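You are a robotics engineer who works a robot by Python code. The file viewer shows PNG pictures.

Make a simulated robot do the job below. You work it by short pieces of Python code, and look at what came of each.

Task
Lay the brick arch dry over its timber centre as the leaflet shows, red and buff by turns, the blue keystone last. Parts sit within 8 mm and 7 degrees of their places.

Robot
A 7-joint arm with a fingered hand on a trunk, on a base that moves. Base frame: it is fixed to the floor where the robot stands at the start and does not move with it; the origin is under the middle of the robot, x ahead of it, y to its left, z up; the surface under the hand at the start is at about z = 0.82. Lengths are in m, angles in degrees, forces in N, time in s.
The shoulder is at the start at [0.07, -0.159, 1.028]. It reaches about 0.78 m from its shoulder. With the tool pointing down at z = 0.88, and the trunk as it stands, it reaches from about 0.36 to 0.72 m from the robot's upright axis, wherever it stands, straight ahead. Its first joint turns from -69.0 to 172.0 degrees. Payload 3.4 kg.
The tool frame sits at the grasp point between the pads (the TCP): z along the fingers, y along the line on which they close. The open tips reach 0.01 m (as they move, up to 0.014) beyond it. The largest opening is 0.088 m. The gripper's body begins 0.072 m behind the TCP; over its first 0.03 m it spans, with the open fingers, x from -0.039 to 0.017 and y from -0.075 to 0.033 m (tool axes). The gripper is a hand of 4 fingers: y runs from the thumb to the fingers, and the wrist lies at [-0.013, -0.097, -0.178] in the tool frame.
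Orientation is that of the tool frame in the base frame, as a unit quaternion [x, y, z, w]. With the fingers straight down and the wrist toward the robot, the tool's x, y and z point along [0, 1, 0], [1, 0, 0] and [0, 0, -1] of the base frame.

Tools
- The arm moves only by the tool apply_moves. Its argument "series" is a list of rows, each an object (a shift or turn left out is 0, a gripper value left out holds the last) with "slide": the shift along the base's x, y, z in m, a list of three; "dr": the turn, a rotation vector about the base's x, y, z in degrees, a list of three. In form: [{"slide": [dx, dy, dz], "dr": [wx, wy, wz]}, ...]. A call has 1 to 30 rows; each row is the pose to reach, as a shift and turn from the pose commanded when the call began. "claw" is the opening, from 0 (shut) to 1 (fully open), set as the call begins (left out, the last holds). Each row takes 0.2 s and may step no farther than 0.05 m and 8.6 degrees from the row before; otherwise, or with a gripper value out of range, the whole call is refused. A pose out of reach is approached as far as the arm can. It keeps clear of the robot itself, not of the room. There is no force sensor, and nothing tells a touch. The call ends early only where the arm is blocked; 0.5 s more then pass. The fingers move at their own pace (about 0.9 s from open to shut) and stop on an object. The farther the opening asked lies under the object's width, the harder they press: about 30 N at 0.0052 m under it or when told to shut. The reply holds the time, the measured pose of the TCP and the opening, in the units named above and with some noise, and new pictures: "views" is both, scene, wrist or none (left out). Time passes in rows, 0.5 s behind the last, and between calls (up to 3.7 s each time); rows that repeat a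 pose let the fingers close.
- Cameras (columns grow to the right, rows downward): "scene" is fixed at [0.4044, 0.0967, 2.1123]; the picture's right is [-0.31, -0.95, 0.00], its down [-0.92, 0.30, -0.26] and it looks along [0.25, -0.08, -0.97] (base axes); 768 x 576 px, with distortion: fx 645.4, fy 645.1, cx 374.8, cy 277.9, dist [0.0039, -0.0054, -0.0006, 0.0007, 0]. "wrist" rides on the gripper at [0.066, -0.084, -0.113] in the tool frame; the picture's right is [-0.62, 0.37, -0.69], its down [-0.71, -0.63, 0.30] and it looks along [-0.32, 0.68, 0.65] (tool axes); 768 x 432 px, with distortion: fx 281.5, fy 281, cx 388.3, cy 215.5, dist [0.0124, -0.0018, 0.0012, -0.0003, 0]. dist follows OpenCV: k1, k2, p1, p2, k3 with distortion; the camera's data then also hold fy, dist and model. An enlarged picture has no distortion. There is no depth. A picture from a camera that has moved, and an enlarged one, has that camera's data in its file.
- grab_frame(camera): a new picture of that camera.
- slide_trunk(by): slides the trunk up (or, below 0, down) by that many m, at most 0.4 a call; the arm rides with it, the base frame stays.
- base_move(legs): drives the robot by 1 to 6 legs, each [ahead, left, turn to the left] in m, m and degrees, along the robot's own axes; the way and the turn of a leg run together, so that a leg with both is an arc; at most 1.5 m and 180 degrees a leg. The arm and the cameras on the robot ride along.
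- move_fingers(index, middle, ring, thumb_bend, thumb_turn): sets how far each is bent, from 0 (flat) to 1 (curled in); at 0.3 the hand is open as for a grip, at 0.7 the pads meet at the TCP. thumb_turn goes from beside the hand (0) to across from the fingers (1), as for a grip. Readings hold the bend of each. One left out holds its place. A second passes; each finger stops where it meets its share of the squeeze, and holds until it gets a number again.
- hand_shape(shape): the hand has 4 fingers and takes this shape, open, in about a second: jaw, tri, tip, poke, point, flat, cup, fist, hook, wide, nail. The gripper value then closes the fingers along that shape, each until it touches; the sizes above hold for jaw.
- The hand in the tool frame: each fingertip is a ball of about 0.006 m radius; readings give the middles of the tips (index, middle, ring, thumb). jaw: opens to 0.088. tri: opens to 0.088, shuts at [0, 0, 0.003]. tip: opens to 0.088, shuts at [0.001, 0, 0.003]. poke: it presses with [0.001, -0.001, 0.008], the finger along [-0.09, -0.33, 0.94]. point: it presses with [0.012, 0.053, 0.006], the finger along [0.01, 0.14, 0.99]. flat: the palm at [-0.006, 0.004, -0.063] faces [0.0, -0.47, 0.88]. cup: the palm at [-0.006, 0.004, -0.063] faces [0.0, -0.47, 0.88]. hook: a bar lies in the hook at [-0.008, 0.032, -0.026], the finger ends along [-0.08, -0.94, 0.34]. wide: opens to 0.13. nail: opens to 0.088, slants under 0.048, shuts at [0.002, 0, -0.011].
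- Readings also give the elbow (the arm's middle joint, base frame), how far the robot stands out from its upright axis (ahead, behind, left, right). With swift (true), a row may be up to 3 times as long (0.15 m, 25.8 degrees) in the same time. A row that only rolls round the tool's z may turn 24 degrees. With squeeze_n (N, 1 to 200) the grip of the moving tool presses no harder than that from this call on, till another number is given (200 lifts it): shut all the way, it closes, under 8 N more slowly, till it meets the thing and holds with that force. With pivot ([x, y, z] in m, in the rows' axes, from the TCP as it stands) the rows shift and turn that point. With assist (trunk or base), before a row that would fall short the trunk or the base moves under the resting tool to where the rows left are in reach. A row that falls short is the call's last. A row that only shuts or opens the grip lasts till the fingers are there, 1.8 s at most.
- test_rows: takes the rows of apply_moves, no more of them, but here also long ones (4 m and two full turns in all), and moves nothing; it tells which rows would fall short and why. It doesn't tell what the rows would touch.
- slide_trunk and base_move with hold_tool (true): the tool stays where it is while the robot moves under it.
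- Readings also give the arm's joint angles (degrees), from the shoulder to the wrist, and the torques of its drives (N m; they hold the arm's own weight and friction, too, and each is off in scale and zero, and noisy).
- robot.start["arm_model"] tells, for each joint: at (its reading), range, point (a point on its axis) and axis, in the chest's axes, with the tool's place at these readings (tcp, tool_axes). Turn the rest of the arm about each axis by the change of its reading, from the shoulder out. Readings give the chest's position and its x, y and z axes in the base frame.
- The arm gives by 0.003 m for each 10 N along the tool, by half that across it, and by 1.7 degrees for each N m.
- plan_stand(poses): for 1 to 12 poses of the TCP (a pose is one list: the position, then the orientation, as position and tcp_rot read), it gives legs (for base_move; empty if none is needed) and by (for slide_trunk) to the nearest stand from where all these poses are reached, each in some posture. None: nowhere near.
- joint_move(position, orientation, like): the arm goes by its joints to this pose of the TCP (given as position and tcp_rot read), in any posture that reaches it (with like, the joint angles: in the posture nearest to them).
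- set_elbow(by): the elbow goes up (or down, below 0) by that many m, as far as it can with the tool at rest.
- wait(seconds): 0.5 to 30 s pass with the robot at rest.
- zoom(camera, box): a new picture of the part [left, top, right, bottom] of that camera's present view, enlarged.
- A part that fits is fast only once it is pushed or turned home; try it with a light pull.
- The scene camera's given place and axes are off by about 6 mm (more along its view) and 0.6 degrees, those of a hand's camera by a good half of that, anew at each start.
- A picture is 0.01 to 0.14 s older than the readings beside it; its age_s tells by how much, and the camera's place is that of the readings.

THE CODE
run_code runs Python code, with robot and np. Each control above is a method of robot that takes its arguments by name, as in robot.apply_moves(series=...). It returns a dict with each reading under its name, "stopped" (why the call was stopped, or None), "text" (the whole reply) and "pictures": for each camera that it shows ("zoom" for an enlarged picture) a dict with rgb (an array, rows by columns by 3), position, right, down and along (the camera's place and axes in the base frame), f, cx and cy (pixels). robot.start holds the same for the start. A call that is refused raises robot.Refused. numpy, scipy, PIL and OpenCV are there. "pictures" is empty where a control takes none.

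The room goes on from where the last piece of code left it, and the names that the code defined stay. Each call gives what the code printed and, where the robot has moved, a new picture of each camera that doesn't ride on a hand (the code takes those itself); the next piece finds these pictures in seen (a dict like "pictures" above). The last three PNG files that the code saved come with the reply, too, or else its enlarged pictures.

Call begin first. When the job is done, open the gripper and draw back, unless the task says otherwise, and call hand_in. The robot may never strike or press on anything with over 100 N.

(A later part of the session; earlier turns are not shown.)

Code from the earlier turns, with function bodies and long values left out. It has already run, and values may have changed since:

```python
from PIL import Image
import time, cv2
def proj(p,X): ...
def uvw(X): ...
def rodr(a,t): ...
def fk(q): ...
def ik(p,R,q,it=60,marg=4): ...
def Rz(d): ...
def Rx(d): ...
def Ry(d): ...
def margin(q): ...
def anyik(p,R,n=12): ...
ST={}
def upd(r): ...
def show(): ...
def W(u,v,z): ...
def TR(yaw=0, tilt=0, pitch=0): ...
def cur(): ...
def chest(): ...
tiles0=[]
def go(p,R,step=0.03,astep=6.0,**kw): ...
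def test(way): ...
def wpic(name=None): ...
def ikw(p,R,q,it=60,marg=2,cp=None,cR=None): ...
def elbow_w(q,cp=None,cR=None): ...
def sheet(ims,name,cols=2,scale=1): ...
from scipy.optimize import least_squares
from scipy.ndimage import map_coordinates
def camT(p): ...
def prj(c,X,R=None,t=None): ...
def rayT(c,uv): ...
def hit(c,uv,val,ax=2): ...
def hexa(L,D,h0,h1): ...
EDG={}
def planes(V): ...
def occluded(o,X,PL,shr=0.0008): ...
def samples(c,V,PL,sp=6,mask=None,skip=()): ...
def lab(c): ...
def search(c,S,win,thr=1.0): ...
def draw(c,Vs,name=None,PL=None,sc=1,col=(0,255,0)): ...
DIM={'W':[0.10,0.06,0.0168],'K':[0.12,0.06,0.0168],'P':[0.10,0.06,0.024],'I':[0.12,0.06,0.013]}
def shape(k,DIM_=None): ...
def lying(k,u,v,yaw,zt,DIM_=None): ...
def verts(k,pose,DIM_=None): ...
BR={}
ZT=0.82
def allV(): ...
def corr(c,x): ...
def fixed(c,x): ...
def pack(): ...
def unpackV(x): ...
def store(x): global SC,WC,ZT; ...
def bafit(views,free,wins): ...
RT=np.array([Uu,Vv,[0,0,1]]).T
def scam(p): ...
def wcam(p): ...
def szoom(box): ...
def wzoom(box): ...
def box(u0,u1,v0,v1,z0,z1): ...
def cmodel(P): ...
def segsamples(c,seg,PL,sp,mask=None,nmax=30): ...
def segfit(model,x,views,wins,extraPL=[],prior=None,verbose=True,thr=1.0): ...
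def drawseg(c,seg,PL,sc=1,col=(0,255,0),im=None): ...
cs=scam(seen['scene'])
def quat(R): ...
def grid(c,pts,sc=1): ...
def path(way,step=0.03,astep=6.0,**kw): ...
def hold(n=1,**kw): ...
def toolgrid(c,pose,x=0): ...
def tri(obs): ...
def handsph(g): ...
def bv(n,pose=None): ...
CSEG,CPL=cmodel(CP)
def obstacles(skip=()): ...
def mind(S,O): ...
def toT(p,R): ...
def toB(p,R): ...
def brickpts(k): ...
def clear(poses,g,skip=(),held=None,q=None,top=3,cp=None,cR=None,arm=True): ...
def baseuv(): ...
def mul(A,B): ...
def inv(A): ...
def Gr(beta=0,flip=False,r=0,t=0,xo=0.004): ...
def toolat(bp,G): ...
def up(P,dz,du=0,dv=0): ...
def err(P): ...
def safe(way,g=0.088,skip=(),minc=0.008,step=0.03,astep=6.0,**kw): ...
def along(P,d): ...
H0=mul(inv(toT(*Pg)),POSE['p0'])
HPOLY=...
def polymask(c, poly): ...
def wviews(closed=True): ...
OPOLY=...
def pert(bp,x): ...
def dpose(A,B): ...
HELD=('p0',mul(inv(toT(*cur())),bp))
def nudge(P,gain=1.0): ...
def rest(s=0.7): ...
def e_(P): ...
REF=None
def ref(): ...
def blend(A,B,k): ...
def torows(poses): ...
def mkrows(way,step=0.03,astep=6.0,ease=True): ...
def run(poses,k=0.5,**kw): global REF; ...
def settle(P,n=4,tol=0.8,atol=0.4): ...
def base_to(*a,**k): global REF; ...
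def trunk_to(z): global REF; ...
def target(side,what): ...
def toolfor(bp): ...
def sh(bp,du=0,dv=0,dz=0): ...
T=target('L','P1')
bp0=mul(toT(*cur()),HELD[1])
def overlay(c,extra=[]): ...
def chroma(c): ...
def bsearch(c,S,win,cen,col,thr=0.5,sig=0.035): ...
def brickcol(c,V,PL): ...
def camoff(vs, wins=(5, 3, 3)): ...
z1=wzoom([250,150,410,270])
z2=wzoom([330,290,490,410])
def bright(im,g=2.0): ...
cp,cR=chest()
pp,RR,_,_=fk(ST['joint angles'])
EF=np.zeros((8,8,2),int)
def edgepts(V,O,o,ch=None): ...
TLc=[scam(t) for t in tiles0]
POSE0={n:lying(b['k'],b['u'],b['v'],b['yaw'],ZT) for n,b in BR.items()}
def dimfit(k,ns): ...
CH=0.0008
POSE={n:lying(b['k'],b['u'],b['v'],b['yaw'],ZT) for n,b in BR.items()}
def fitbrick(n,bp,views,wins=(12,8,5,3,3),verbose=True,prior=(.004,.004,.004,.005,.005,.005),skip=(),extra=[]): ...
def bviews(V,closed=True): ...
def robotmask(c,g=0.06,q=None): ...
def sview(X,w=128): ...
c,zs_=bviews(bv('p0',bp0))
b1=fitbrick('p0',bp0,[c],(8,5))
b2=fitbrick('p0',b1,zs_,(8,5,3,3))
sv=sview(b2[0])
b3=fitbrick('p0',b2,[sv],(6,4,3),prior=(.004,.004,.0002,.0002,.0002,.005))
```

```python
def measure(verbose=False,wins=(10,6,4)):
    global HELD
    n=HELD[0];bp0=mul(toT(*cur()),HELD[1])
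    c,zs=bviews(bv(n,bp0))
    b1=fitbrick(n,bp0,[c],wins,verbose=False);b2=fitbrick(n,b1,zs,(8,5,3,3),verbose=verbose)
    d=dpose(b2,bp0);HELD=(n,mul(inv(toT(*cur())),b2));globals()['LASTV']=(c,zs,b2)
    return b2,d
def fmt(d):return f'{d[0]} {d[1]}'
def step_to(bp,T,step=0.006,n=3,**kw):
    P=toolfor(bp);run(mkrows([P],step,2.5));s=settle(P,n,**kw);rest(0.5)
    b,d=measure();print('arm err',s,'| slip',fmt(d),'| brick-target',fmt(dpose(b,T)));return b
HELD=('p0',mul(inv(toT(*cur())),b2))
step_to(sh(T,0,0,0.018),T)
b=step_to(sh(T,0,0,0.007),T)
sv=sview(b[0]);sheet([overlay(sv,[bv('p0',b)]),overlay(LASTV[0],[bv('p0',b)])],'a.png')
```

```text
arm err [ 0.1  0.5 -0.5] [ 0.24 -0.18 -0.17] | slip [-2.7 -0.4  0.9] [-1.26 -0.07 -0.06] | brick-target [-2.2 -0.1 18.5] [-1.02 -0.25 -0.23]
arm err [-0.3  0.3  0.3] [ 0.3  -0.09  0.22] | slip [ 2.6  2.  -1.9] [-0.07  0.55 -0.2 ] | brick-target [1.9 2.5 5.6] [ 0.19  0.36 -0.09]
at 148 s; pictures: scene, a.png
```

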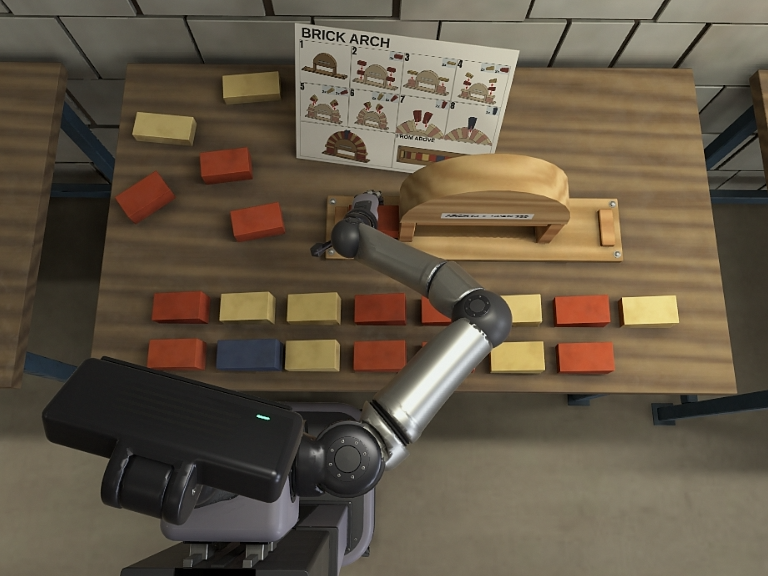

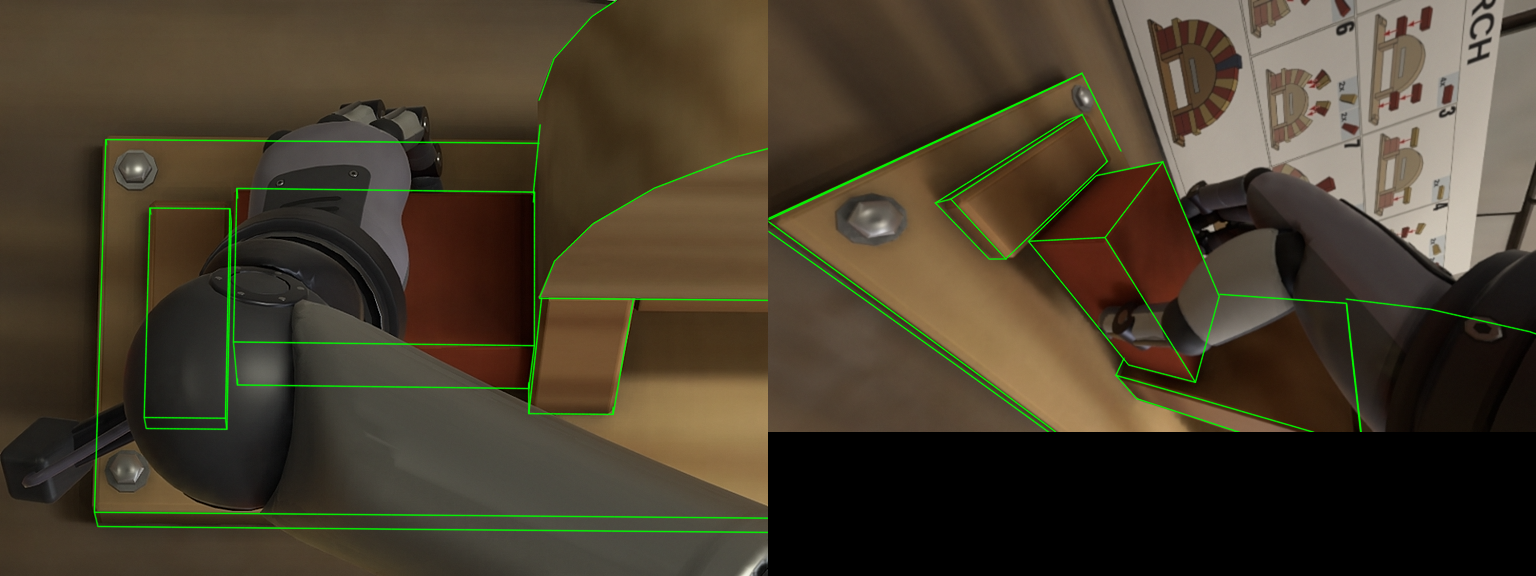

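```python
c,zs,b=LASTV
def dbg(z,n,bp):
    z2=dict(z);z2['rgb']=bright(z['rgb'],1.8);im=draw(z2,[bv(n,bp)]);V=bv(n,bp);ex=list(obstacles((n,'table','wall')).values())
    S=samples(z,V,ex+[planes(V)],z.get('sp',6),z.get('mask'));m,ok,g=bsearch(z,S,4,prj(z,V.mean(0))[0],brickcol(z,V,ex))
    for p,o in zip(m,ok):cv2.circle(im,tuple(p.round().astype(int)),2,(0,255,255) if o else(0,0,255),-1)
    return im
sheet([dbg(z,'p0',b) for z in zs],'a.png')
ft=np.array(ST['fingertips']);print(ft,(ft[:3,1].mean()+ft[3,1])/2,HELD[1][0],HELD[1][1][:,1],'H0',H0[0])
```

```text
[[ 0.0046  0.0301  0.0026]
 [-0.008   0.0294  0.0027]
 [-0.0219  0.0302  0.0001]
 [ 0.0021 -0.0318  0.0026]] -0.0009500000000000012 [-0.0034 -0.0007  0.0073] [-0.0232  0.9997  0.0047] H0 [-0.0043 -0.002   0.0047]
at 148 s; pictures: a.png
```

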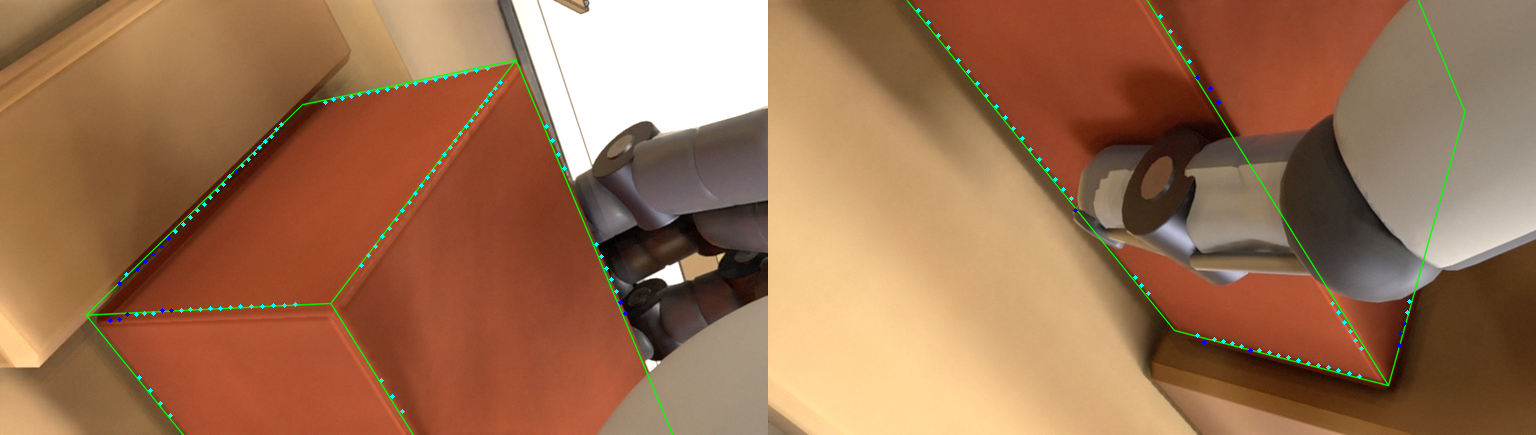

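```python
def fitbrick(n,bp,views,wins=(12,8,5,3,3),verbose=True,prior=(.004,.004,.004,.005,.005,.005),skip=(),extra=[],cons=None):
    ex=list(obstacles((n,'table','wall')+tuple(skip)).values())+extra;x=np.zeros(6);prior=np.array(prior)
    for win in wins:
        V=bv(n,pert(bp,x));obs=[]
        for c in views:
            col=brickcol(c,V,ex)
            if col is None:continue
            S=samples(c,V,ex+[planes(V)],c.get('sp',6),c.get('mask'))
            if len(S):
                m,ok,g=bsearch(c,S,win,prj(c,V.mean(0))[0],col)
                if ok.any():obs.append((c,np.c_[S,m][ok]))
        if not obs:print('no view');return bp
        fs=max(0.8,win/4)
        def res(y,per=False):
            b=pert(bp,y);V=bv(n,b);out=[]
            for c,O in obs:
                out.append(((prj(c,edgepts(V,O,c['t']))-O[:,8:10])*O[:,5:7]).sum(1)*c.get('w',1)*np.where(O[:,7]>0,1,0.35))
            if per:return out
            r=np.concatenate(out);r=np.sign(r)*fs*np.sqrt(np.log1p((r/fs)**2))
            return np.r_[r,y/prior,cons(b) if cons else []]
        s=least_squares(res,x,max_nfev=15,x_scale=0.001);x=s.x
    sd=np.sqrt(np.diag(np.linalg.inv(s.jac.T@s.jac)))*1.5
    if verbose:print(' fit',n,[(len(o),float(np.median(np.abs(o)).round(2))) for o in res(x,True) if len(o)],'sd',(sd[:3]*1000).round(1),np.degrees(sd[3:]*10).round(1))
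    return pert(bp,x)
def measure(verbose=False,wins=(10,6,4),scene=False):
    global HELD,LASTV
    n=HELD[0];Tt=toT(*cur());bp0=mul(Tt,HELD[1]);ft=np.array(ST['fingertips'])
    mid=Tt[0]+Tt[1]@((ft[:2].mean(0)+ft[3])/2)
    cons=lambda b:[(mid-b[0])@b[1][:,1]/0.00012]
    c,zs=bviews(bv(n,bp0))
    b1=fitbrick(n,bp0,[c],wins,verbose=False,cons=cons);b2=fitbrick(n,b1,zs,(8,5,3,3),verbose=verbose,cons=cons)
    d=dpose(b2,bp0);HELD=(n,mul(inv(Tt),b2));LASTV=(c,zs,b2)
    return b2,d
b,d=measure(True);print(fmt(d),fmt(dpose(b,T)))
P=toolfor(sh(T,0,0,0.0008));run(mkrows([P],0.003,2));print(settle(P,2));rest(0.5)
b,d=measure(True);print(fmt(d),fmt(dpose(b,T)),ST['joint torques'])
```

```text
fit p0 [(86, 0.21), (48, 0.16)] sd [0.1 0.1 0.2] [0.2 0.1 0.1]
[-0.1 -0.1  0.3] [-0.2  -0.08  0.06] [1.8 2.4 5.9] [-0.01  0.29 -0.03]
[ 0.9 -1.  -1.4] [-0.02 -0.12 -0.04]
 fit p0 [(58, 0.31), (46, 0.25)] sd [0.1 0.1 0.2] [0.2 0.1 0.1]
[ 0.6 -0.9 -0.2] [ 0.34  0.04 -0.92] [ 1.  -1.5  1.4] [ 0.32 -0.08 -0.95] [12.7, 0.08, 6.81, -0.12, -0.68, 0.09, 0.05]
at 151 s; pictures: scene, 224_zoom.png, 230_zoom.png, 231_zoom.png
```

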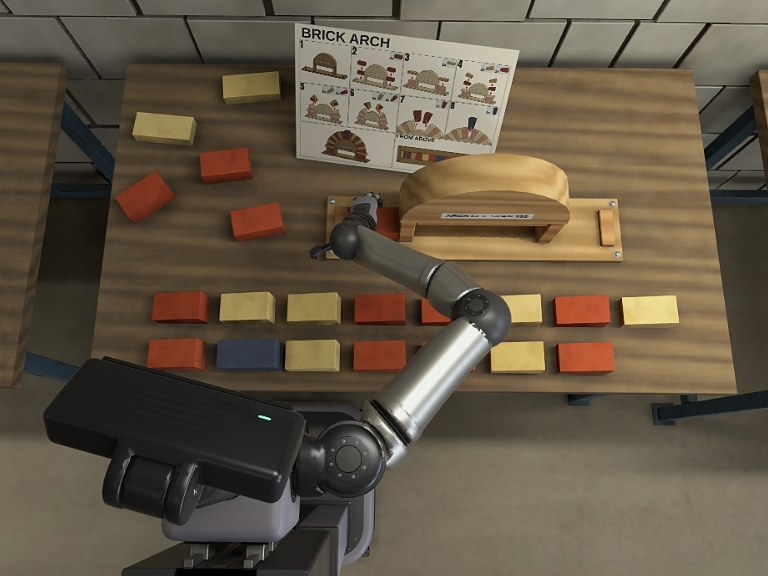

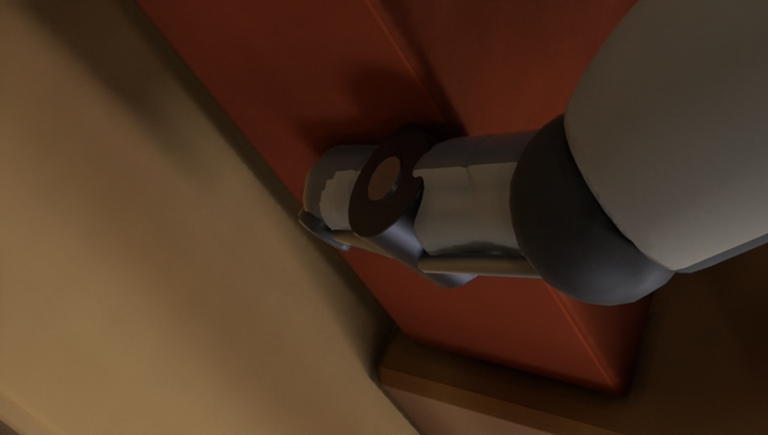

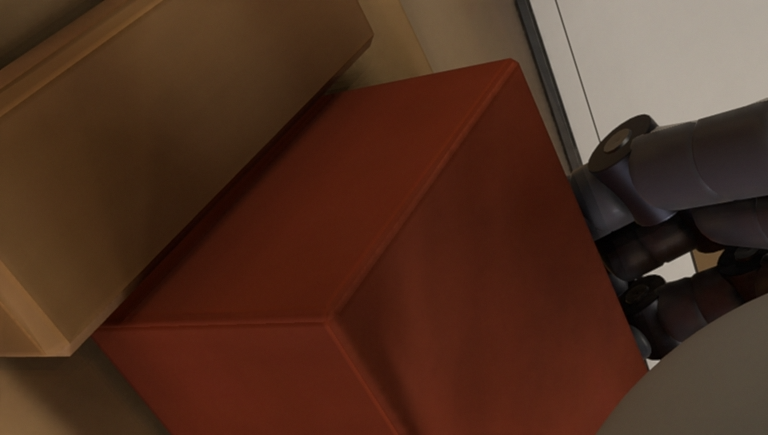

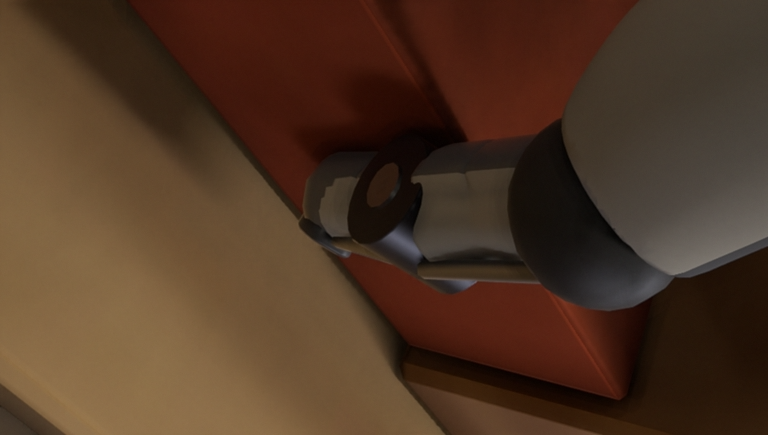

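```python
print(e_(P));rest();print(e_(P));rest();print(e_(P),ST['chest position'])
def release(cl=0.85):
    global HELD
    n=HELD[0];POSE[n]=mul(toT(*cur()),HELD[1]);hold(4,claw=cl);HELD=None;return n
def check(n,T,guess=None,scene=True,prior=(.003,.003,.002,.004,.004,.004)):
    rest(0.5);b0=guess or POSE[n]
    c,zs=bviews(bv(n,b0),closed=False)
    b=fitbrick(n,b0,[c],(6,4),verbose=False,prior=prior)
    vs=zs+([sview(b[0])] if scene else [])
    b=fitbrick(n,b,vs,(6,4,3),prior=prior);POSE[n]=b
    print(n,'off target',fmt(dpose(b,T)));return c,vs
release()
print(safe([along(cur(),0.05)],g=0.075,minc=0.002,step=0.012))
c,vs=check('p0',T)
sheet([overlay(c)]+[overlay(v) for v in vs[-1:]],'a.png')
```

```text
[ 0.4 -0.6  0.7] [-0.02 -0.12 -0.04]
[ 0.4 -0.6  0.7] [-0.02 -0.12 -0.04]
[ 0.4 -0.6  0.7] [-0.02 -0.12 -0.04] [0.3991, 0.3022, 1.1755]
[(('hand', 'p0'), (0.0077, 0)), (('hand', 'plate'), (0.0234, 0)), (('hand', 'stopL'), (0.0302, 1))]
 fit p0 [(88, 0.42), (51, 0.16), (12, 0.67)] sd [0.1 0.1 0.2] [0.2 0.2 0.1]
p0 off target [-0.3 -2.   1.2] [ 1.61 -0.49 -0.17]
at 156 s; pictures: scene, a.png
```

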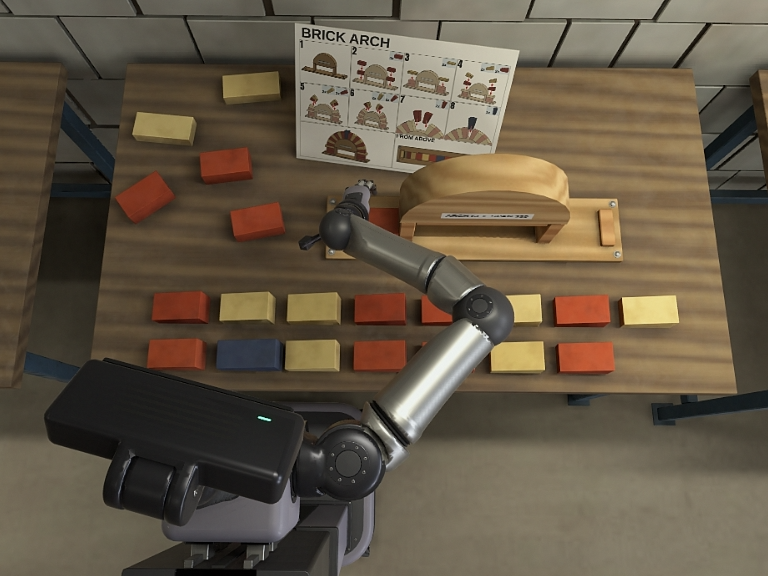

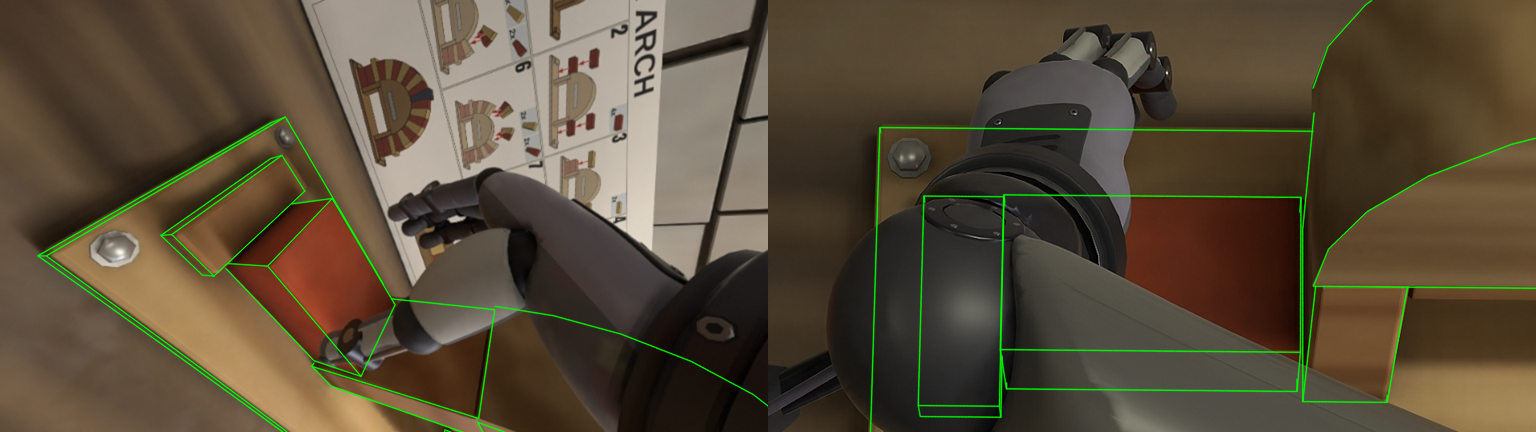

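```python
def settle(P,n=4,tol=0.8,atol=0.45):
    global REF
    for i in range(n+1):
        rest(0.5);e,a=err(P)
        if (np.abs(e).max()<tol and np.abs(a).max()<atol) or i==n:break
        REF=blend(ref(),cur(),0.6);run([P],k=0.0)
    return e_(P)
def pick(n,G,pre=[],cl=0.88,back=0.05,lift=0.06,minc=0.003):
    global HELD
    P=toolat(POSE[n],G);A=along(P,back)
    c=clear(mkrows([A,P])[-8:],0.079,skip=(n,));print('grasp clear',c)
    print(safe(pre+[up(A,0.04),A],claw=cl));settle(A,1)
    c,zs=bviews(bv(n),closed=False);b=fitbrick(n,POSE[n],[c],(6,4),verbose=False,prior=(.003,.003,.0002,.0001,.0001,.003))
    b=fitbrick(n,b,zs,(5,3),verbose=False,prior=(.003,.003,.0002,.0001,.0001,.003));d=dpose(b,POSE[n]);print('seen vs model',fmt(d))
    if np.abs(d[0]).max()>4 or np.abs(d[1]).max()>3:
        Image.fromarray(overlay(c)).save('a.png');raise RuntimeError('not where expected')
    print(safe([P],g=0.079,minc=minc,step=0.012));print('at grasp',settle(P))
    hold(6,claw=0.0);rest(0.5);HELD=(n,mul(inv(toT(*cur())),POSE[n]));print('gap',ST['finger_gap'])
    run(mkrows([up(P,lift)],0.012));rest(1)
    b,d=measure(True);print('slip',fmt(d),ST['finger_gap'])
def scheck(n,T,free='uvy'):
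    # placed brick, scene camera, resting flat on its bed
    sv=sview(POSE[n][0]);b0=(np.r_[POSE[n][0][:2],T[0][2]],T[1])
    b=fitbrick(n,b0,[sv],(8,5,3,3),prior=(.004,.004,.0001,.0001,.0001,.005));POSE[n]=b
    print(n,'scene: off target',fmt(dpose(b,T)));return sv
TGT={'p0':T}
pick('p1',Gr(8),pre=[up(cur(),0.06,-0.03,-0.02)])
sv=scheck('p0',T)
sheet([overlay(LASTV[0],[bv('p1',LASTV[2])]),overlay(sv)],'a.png')
```

```text
grasp clear [(('hand', 'table'), (0.0131, 7)), (('hand', 'p3'), (0.0507, 5)), (('hand', 'stopL'), (0.0527, 0))]
[(('hand', 'p1'), (0.0182, 14)), (('hand', 'p0'), (0.0331, 0)), (('hand', 'centre'), (0.0452, 0))]
seen vs model [-0.4  1.3 -0.8] [ 0.11 -0.   -0.04]
[(('hand', 'p1'), (0.0074, 5)), (('hand', 'table'), (0.0131, 5)), (('hand', 'p3'), (0.0506, 0))]
at grasp [ 0.7  0.6 -0.1] [ 0.31 -0.04 -0.06]
gap 0.0427
 fit p1 [(59, 0.49), (58, 0.44)] sd [0.1 0.1 0.1] [0.2 0.2 0.1]
slip [ 2.1 -1.  -2. ] [ 1.12 -2.13 -0.27] 0.0416
 fit p0 [(47, 0.1)] sd [0.2 0.1 0.1] [0.1 0.1 0.3]
p0 scene: off target [ 2.  -1.5  0. ] [ 0.    0.   -0.09]
at 171 s; pictures: scene, a.png
```

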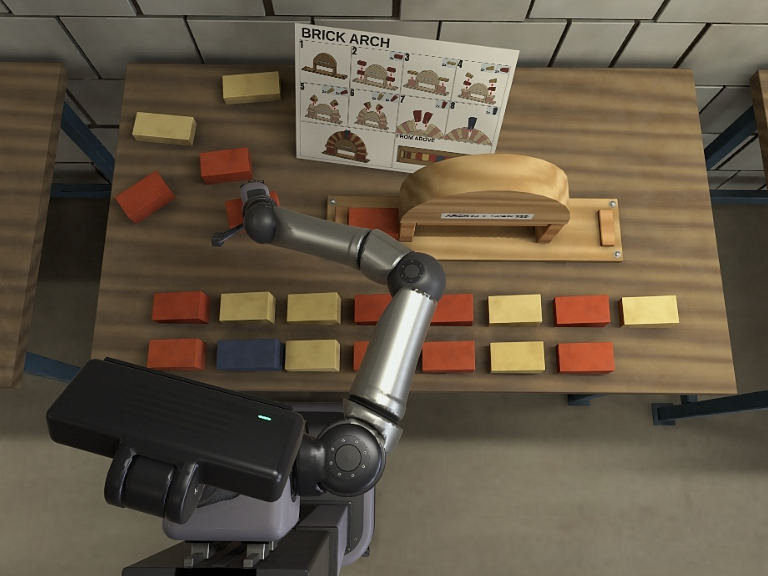

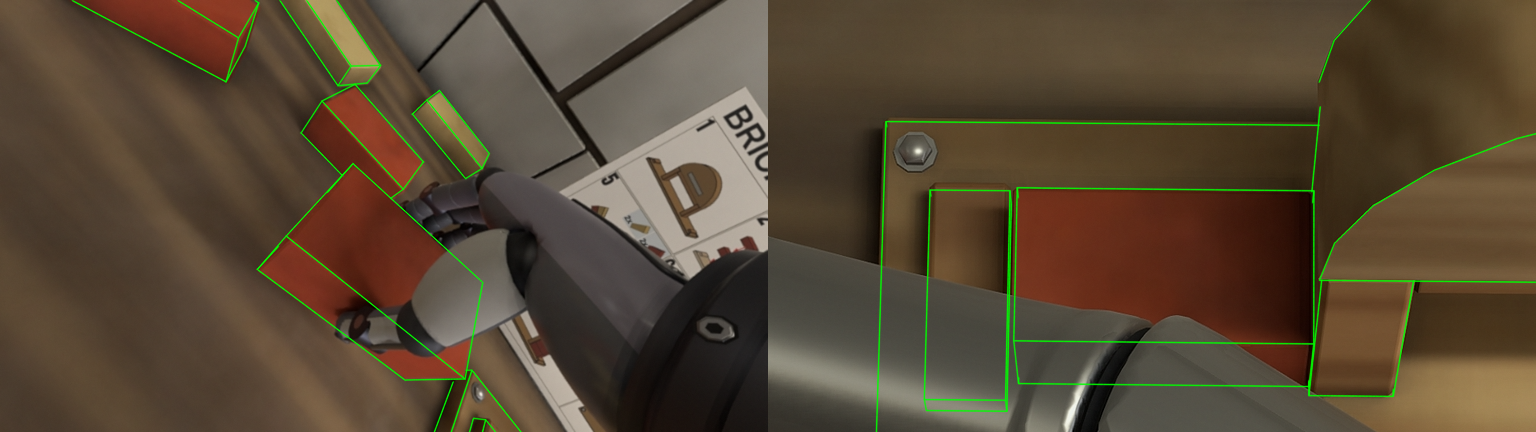

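```python
def place_hover(T,off,via=[],minc=0.005):
    print(safe(via+[toolfor(sh(T,*off))],g=0.055,minc=minc));print('arm',settle(toolfor(sh(T,*off)),2))
    b,d=measure(True);print('slip',fmt(d),'| brick-target',fmt(dpose(b,T)))
    sv=sview(b[0]);b3=fitbrick(HELD[0],b,[sv],(6,4,3),prior=(.004,.004,.0001,.0001,.0001,.0002));print('scene-wrist',fmt(dpose(b3,b)))
    sheet([overlay(sv,[bv(HELD[0],b)]),overlay(LASTV[0],[bv(HELD[0],b)])],'a.png')
    return b
def bstep(bp,T,step=0.005,n=3,meas=True,**kw):
    P=toolfor(bp);run(mkrows([P],step,2.5));s=settle(P,n,**kw)
    if meas:
        b,d=measure();print('arm err',s,'| slip',fmt(d),'| brick-target',fmt(dpose(b,T)));return b
    print('arm err',s)
T=target('R','P1');TGT['p1']=T
print(safe([(W(-0.42,0.76,0.99),TR(0,8)),(W(-0.3,0.69,0.99),TR(0,8))],g=0.055))
base_to(0.03,0.27,g=0.055)
place_hover(T,(0.012,0,0.028),via=[toolfor(sh(T,0.03,-0.1,0.12)),toolfor(sh(T,0.025,0,0.09))]);show()
```

```text
[(('brick', 'table'), (0.0665, 0)), (('hand', 'p3'), (0.07, 0)), (('brick', 'b1'), (0.0719, 4))]
base [ 0.028  0.265 -0.3  ]
[(('brick', 'legR'), (0.0139, 11)), (('brick', 'stopR'), (0.0164, 11)), (('brick', 'centre'), (0.0203, 9))]
arm [-0.2  0.7  0.6] [ 0.03 -0.23 -0.06]
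 fit p1 [(32, 0.32), (56, 0.4)] sd [0.1 0.1 0.1] [0.2 0.3 0.2]
slip [-0.7 -0.1 -1. ] [-0.34  3.26 -0.44] | brick-target [11.1  0.6 27.7] [-0.31  3.03 -0.5 ]
 fit p1 [(11, 0.23)] sd [6.  0.3 0.1] [0.1 0.1 0.2]
scene-wrist [0.2 1.2 0. ] [-0.  0. -0.]
tcp uvz [0.2052 0.8212 0.8924] gap 0.0411 q [94.7, 58.3, 66.8, 101.9, 60.3, 40.0, -117.4] base uv [0.028  0.2649] -18.9 chestz 1.1624
at 182 s; pictures: scene, a.png
```

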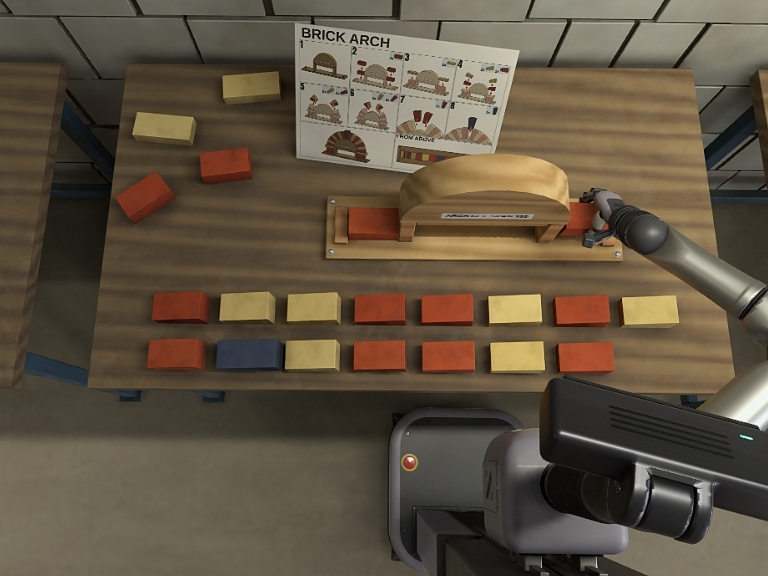

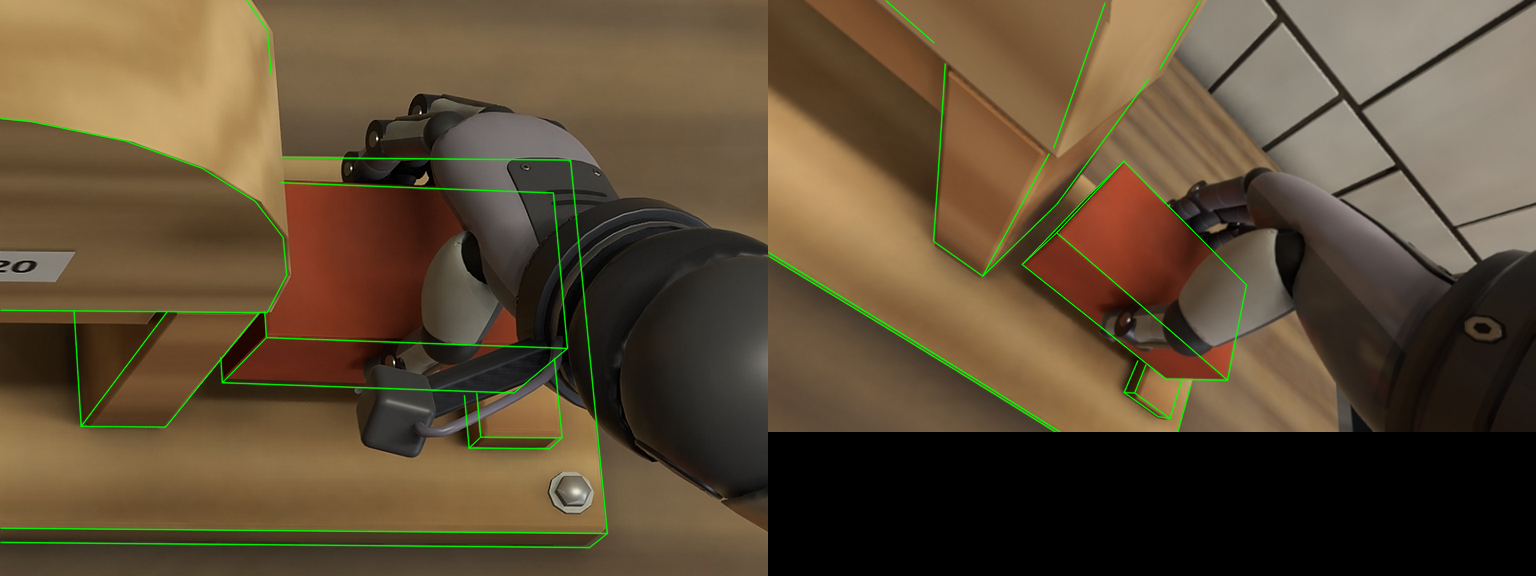

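```python
c,zs,b=LASTV
sheet([dbg(z,'p1',b) for z in zs],'a.png')
for i in range(3):
    b,d=measure(True);print(fmt(d),fmt(dpose(b,T)),ST['fingertips'])
```

```text
fit p1 [(11, 2.1), (60, 0.33)] sd [0.2 0.1 0.2] [0.2 0.5 0.2]
[ 1.2  0.6 -1.8] [ 0.59 -1.44 -0.2 ] [12.3  1.2 25.9] [ 0.29  1.6  -0.68] [[0.005, 0.0286, 0.0034], [-0.0091, 0.03, 0.0027], [-0.0232, 0.0298, 0.0015], [-0.0002, -0.0322, 0.0034]]
 fit p1 [(32, 1.54), (52, 0.31)] sd [0.1 0.1 0.2] [0.2 0.3 0.1]
[-0.9 -0.2  0.7] [-0.41 -0.45 -0.38] [11.4  1.  26.6] [-0.11  1.14 -1.07] [[0.005, 0.0286, 0.0034], [-0.0091, 0.03, 0.0027], [-0.0232, 0.0298, 0.0015], [-0.0002, -0.0322, 0.0034]]
 fit p1 [(35, 0.24), (56, 0.4)] sd [0.1 0.1 0.1] [0.2 0.3 0.1]
[-0.2 -0.4  1.1] [-0.18  1.96  0.59] [11.2  0.6 27.7] [-0.31  3.09 -0.48] [[0.005, 0.0286, 0.0034], [-0.0091, 0.03, 0.0027], [-0.0232, 0.0298, 0.0015], [-0.0002, -0.0322, 0.0034]]
at 182 s; pictures: a.png
```

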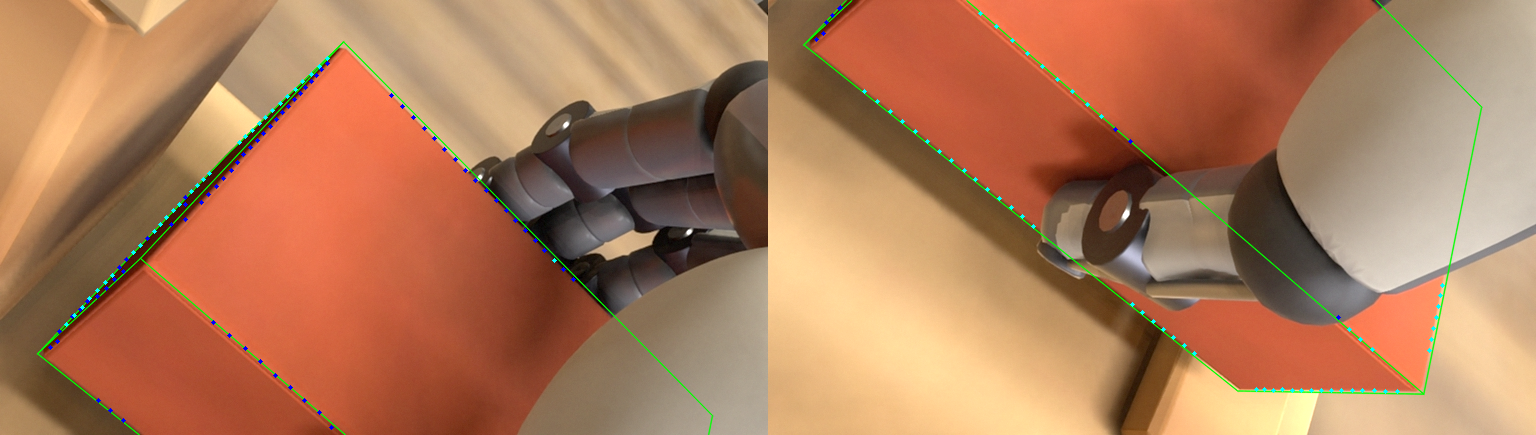

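```python
def huesat(P):
    R,G,B=P[...,0],P[...,1],P[...,2]
    return np.degrees(np.arctan2(np.sqrt(3)*(G-B),2*R-G-B)),(P.max(-1)-P.min(-1))/P.max(-1)
def bsearch(c,S,win,cen,col,thr=0.4):
    L=lab(c);C=chroma(c);o=np.arange(-win-3,win+3.01,0.5)
    sg=np.sign(((S[:,3:5]-cen)*S[:,5:7]).sum(1))[:,None];n=S[:,5:7]*sg
    nx,ny=n[:,:1],n[:,1:];prof=0;pc=0
    for tt in(-3,-1.5,0,1.5,3):
        X=S[:,3:4]+o*nx+tt*ny;Y=S[:,4:5]+o*ny-tt*nx
        prof=prof+np.stack([map_coordinates(L[...,k],[Y,X],order=1,mode='nearest') for k in range(3)],-1)/5
        pc=pc+np.stack([map_coordinates(C[...,k],[Y,X],order=1,mode='nearest') for k in range(3)],-1)/5
    g=np.zeros(prof.shape[:2]);g[:,1:-1]=np.linalg.norm(prof[:,2:]-prof[:,:-2],axis=2)
    h0,s0=huesat(col);h,s=huesat(pc);dh=(h-h0+180)%360-180
    sig=8 if abs(h0)<28 else(5.5 if 0<h0<80 else 30)
    mem=np.exp(-0.5*(dh/sig)**2)*np.clip((s/s0-0.45)/0.2,0,1)
    mi=np.zeros_like(g);mi[:,5:]=mem[:,:-5];mo=np.zeros_like(g);mo[:,:-5]=mem[:,5:]
    sil=S[:,7:8]>0
    wgt=np.where(sil,mi,mi*mo)
    pk=np.zeros_like(g,bool);pk[:,5:-5]=(g[:,5:-5]>=g[:,4:-6])&(g[:,5:-5]>=g[:,6:-4])
    gs=np.sqrt(g)*wgt*np.exp(-0.5*(o/(win*0.9))**2)*pk*np.where(sil,1.3-mo,1)
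    k=np.clip(np.argmax(gs,1),1,g.shape[1]-2);i=np.arange(len(S))
    a,b,cc=g[i,k-1],g[i,k],g[i,k+1];den=a-2*b+cc
    off=o[k]+0.5*np.where(den<-1e-6,0.5*(a-cc)/np.minimum(den,-1e-6),0)
    ok=(b>thr)&pk[i,k]&(wgt[i,k]>0.2)
    return S[:,3:5]+off[:,None]*n,ok,b
for i in range(3):
    b,d=measure(True);print(fmt(d),fmt(dpose(b,T)))
c,zs,b=LASTV
sheet([dbg(z,'p1',b) for z in zs],'a.png')
```

```text
fit p1 [(87, 0.23), (59, 0.26)] sd [0.1 0.1 0.1] [0.2 0.2 0.1]
[ 0. -0. -0.] [0.11 0.07 0.06] [11.2  0.6 27.6] [-0.2   3.17 -0.41]
 fit p1 [(90, 0.26), (59, 0.28)] sd [0.1 0.1 0.1] [0.2 0.2 0.1]
[-0. -0.  0.] [ 0.   -0.03 -0.01] [11.2  0.6 27.6] [-0.2   3.14 -0.42]
 fit p1 [(92, 0.27), (59, 0.27)] sd [0.1 0.1 0.1] [0.2 0.2 0.1]
[-0.  0.  0.] [ 0.   -0.03 -0.01] [11.2  0.6 27.7] [-0.2   3.12 -0.43]
at 182 s; pictures: a.png
```

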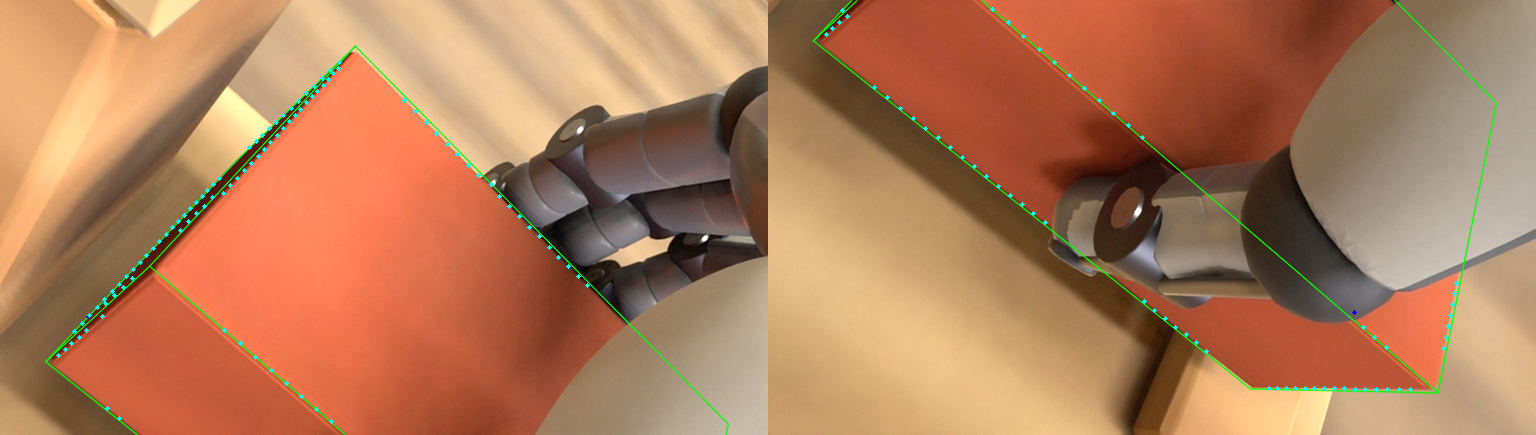

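```python
b=bstep(sh(T,0,0,0.018),T)
b=bstep(sh(T,0,0,0.007),T)
b=bstep(sh(T,0,0,0.0008),T,step=0.003,n=2)
e,a=dpose(b,T)
assert np.abs(e).max()<3 and np.abs(a).max()<2
release()
print(safe([along(cur(),0.05)],g=0.075,minc=0.002,step=0.012))
c,vs=check('p1',T)
sv=scheck('p0',TGT['p0'])
sheet([overlay(vs[-1]),overlay(c)],'a.png')
```

```text
arm err [ 0.1  0.4 -0.6] [-0.12 -0.17 -0.32] | slip [ 0.5  0.2 -0. ] [-0.11  0.71  0.47] | brick-target [ 0.6  0.6 17.4] [-0.23  0.55  0.15]
arm err [ 0.4  1.2 -0.7] [-0.04 -0.17 -0.09] | slip [-0.4 -0.4 -1.1] [-0.   -0.69 -0.38] | brick-target [0.  0.8 5.2] [-0.05 -0.85 -0.46]
arm err [-0.4  0.4  1.1] [-0.13 -0.05  0.34] | slip [-0.1 -0.2  0.2] [-0.06 -0.2  -0.58] | brick-target [-0.5  0.2  2.1] [-0.19 -0.24 -0.24]
[(('hand', 'p1'), (0.0071, 0)), (('hand', 'plate'), (0.0243, 0)), (('hand', 'stopR'), (0.0265, 0))]
 fit p1 [(63, 0.16), (52, 0.11), (30, 0.69)] sd [0.1 0.1 0.2] [0.2 0.2 0.2]
p1 off target [-1.1 -0.2  0.6] [1.66 0.28 0.05]
 fit p0 [(126, 0.33)] sd [0.1 0.1 0.1] [0.1 0.1 0.2]
p0 scene: off target [ 0.6 -1.6 -0. ] [ 0.    0.   -0.09]
at 198 s; pictures: scene, a.png
```

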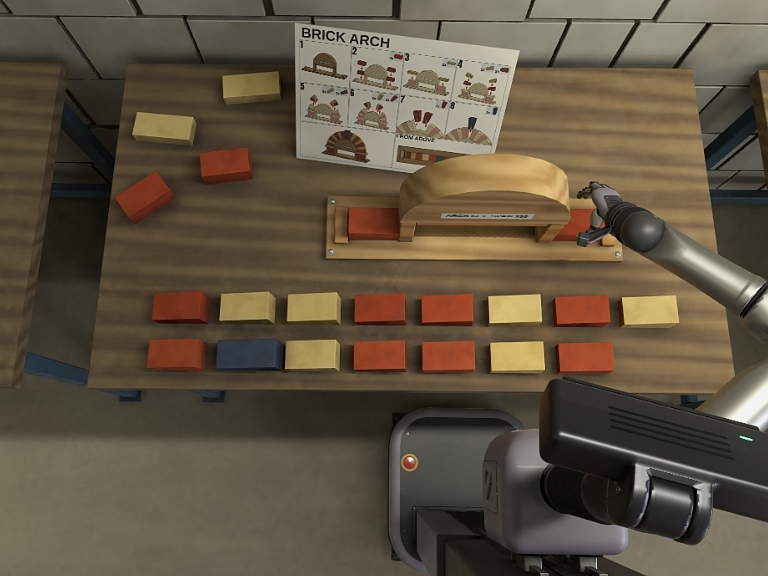

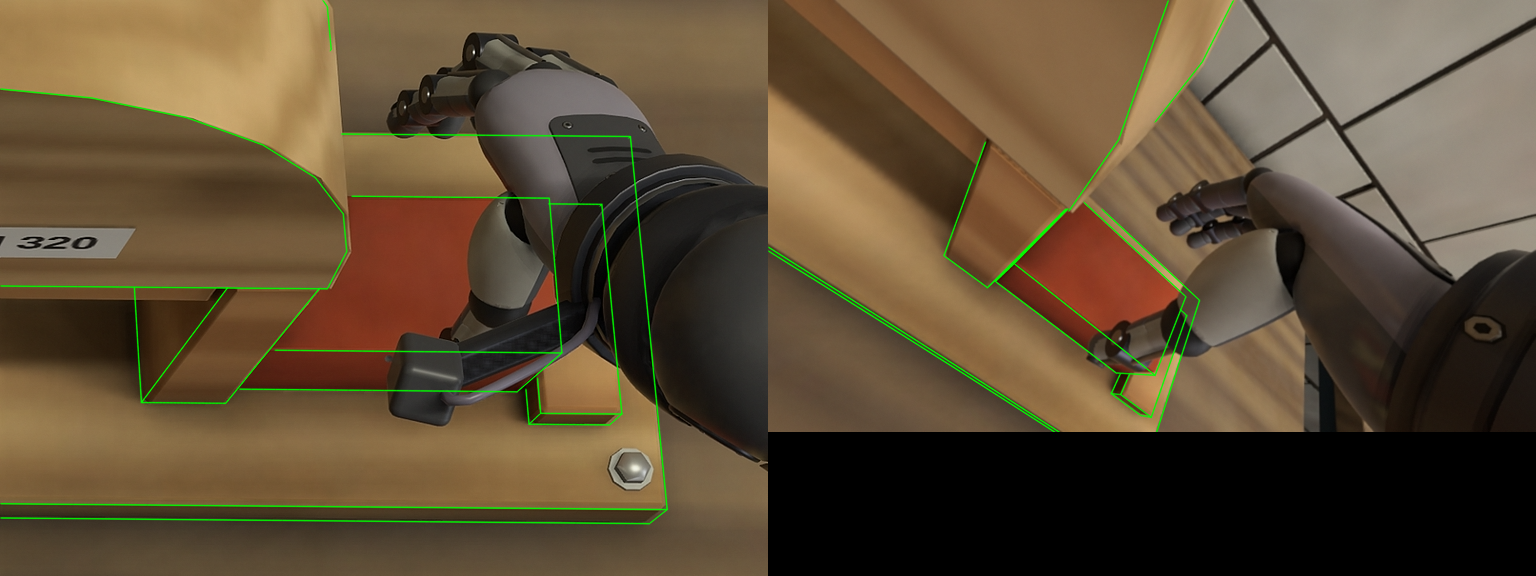

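```python
POSE['p1']=(POSE['p1'][0]*[1,1,0]+[0,0,T[0][2]],np.eye(3))
print(safe([up(cur(),0.08,0.02,0),(W(0.2,0.69,1.02),TR(0,5)),(W(-0.05,0.68,1.02),TR(0,0))]))
sv=scheck('p1',TGT['p1'])
base_to(-0.42,0.27);base_to(-0.43,0.40);show()
for n,be in[('p2',-15),('p3',8),('i0',-15),('i1',8)]:
    P=toolat(POSE[n],Gr(be));print(n,test([up(P,0.1),P])['text'].split('\n')[0])
```

```text
[(('hand', 'centre'), (0.0336, 0)), (('hand', 'p1'), (0.0386, 0)), (('hand', 'legR'), (0.0441, 0))]
 fit p1 [(101, 0.18)] sd [0.1 0.1 0.1] [0.1 0.1 0.2]
p1 scene: off target [-1.3 -0.2  0. ] [ 0.01 -0.   -0.07]
base [-0.419  0.274 -0.4  ]
base [-0.431  0.4   -0.1  ]
tcp uvz [-0.5126  0.8135  1.0206] gap 0.0738 q [110.8, 17.5, 79.8, 119.3, 69.1, 84.7, -76.4] base uv [-0.4306  0.4003] -18.7 chestz 1.1624
p2 every row is in reach
p3 every row is in reach
i0 would fall short: row 1, 2 (row 1: joint 2 at its end (1 is at the shoulder); short by 0.1 m and 6.0 degrees; no clear posture reaches the last pose from here; it does with the base 0.141 m ahead and 0.141 to the left; with assist the robot looks for a place from which the rows are in reach)
i1 would fall short: row 1, 2 (row 1: the arm is stretched; short by 0.043 m and 1.0 degrees; no clear posture reaches the last pose from here; it does with the base 0.1 m ahead and 0.0 to the left and the trunk moved by -0.15; with assist the robot looks for a place from which the rows are in reach)
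at 208 s; pictures: scene, 338_zoom.png
```

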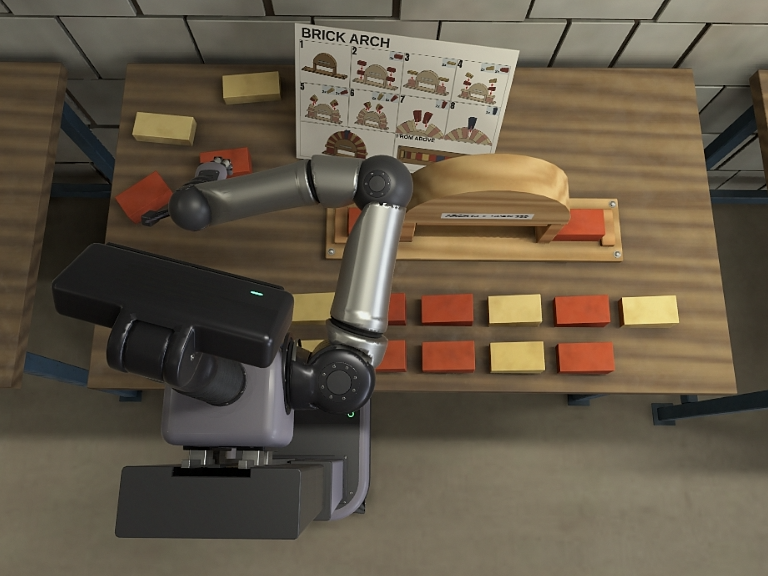

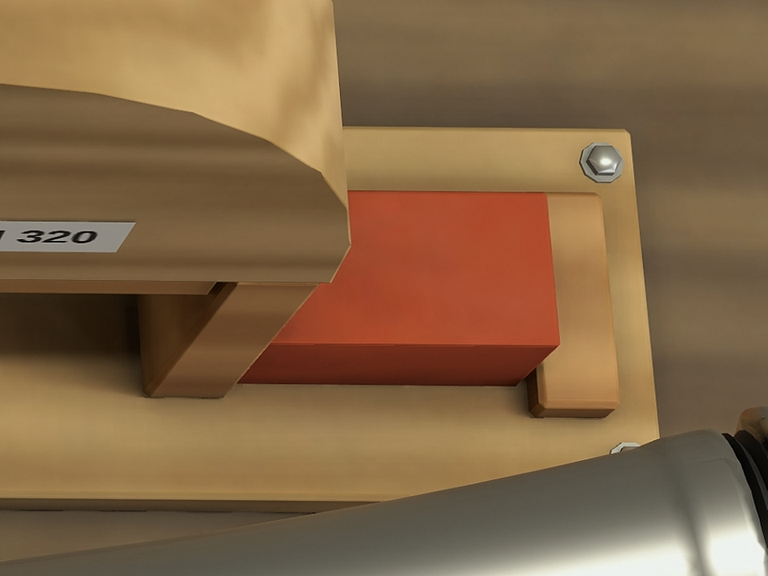

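```python
print(RT.T@ST['elbow'],clear([cur()],0.08))
pick('p2',Gr(-15))
T=target('L','P2');TGT['p2']=T
place_hover(T,(-0.008,0,0.015),via=[(W(-0.55,0.84,1.0),TR(15,-15)),toolfor(sh(T,-0.03,0,0.06))]);show();print(RT.T@ST['elbow'],clear([cur()],0.055,held=HELD))
```

```text
[-0.2126  0.7295  1.2536] [(('hand', 'b0'), (0.1233, 0)), (('arm', 'centre'), (0.1238, 0)), (('hand', 'p2'), (0.1475, 0))]
grasp clear [(('hand', 'table'), (0.0134, 7)), (('hand', 'p3'), (0.0663, 0)), (('hand', 'b0'), (0.0796, 7))]
[(('hand', 'p2'), (0.0173, 12)), (('hand', 'table'), (0.0617, 12)), (('hand', 'p3'), (0.0842, 7))]
seen vs model [ 1.8 -0.6 -0.6] [ 0.05 -0.04  0.01]
[(('hand', 'p2'), (0.0074, 5)), (('hand', 'table'), (0.0134, 5)), (('hand', 'b0'), (0.0796, 5))]
at grasp [ 0.7 -0.1 -0.5] [ 0.02 -0.27  0.01]
gap 0.0419
 fit p2 [(94, 0.18), (51, 0.33)] sd [0.  0.1 0.2] [0.2 0.1 0.1]
slip [ 2.3  0.5 -0.6] [ 0.03  0.82 -0.03] 0.0412
[(('brick', 'legL'), (0.0099, 24)), (('brick', 'centre'), (0.014, 23)), (('brick', 'p0'), (0.0156, 24))]
arm [ 0.  -0.3  0.2] [ 0.12 -0.25  0.11]
 fit p2 [(88, 0.34), (57, 0.12)] sd [0.1 0.1 0.1] [0.2 0.1 0.1]
slip [-0.5 -0.5 -0.4] [-0.22  0.11 -0.8 ] | brick-target [-8.5 -0.8 14.9] [-0.11 -0.14 -0.69]
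 fit p2 [(18, 0.29)] sd [0.2 0.3 0.1] [0.1 0.1 0.2]
scene-wrist [ 0.5 -0.7 -0. ] [ 0.    0.   -0.03]
tcp uvz [-0.2377  0.8189  0.9204] gap 0.0409 q [91.1, 69.1, 73.2, 137.1, 38.7, 80.9, -109.8] base uv [-0.4306  0.4004] -18.7 chestz 1.162
[-0.0181  0.5951  1.1581] [(('brick', 'legL'), (0.01, 0)), (('brick', 'centre'), (0.0153, 0)), (('brick', 'p0'), (0.0153, 0))]
at 229 s; pictures: scene, a.png
```

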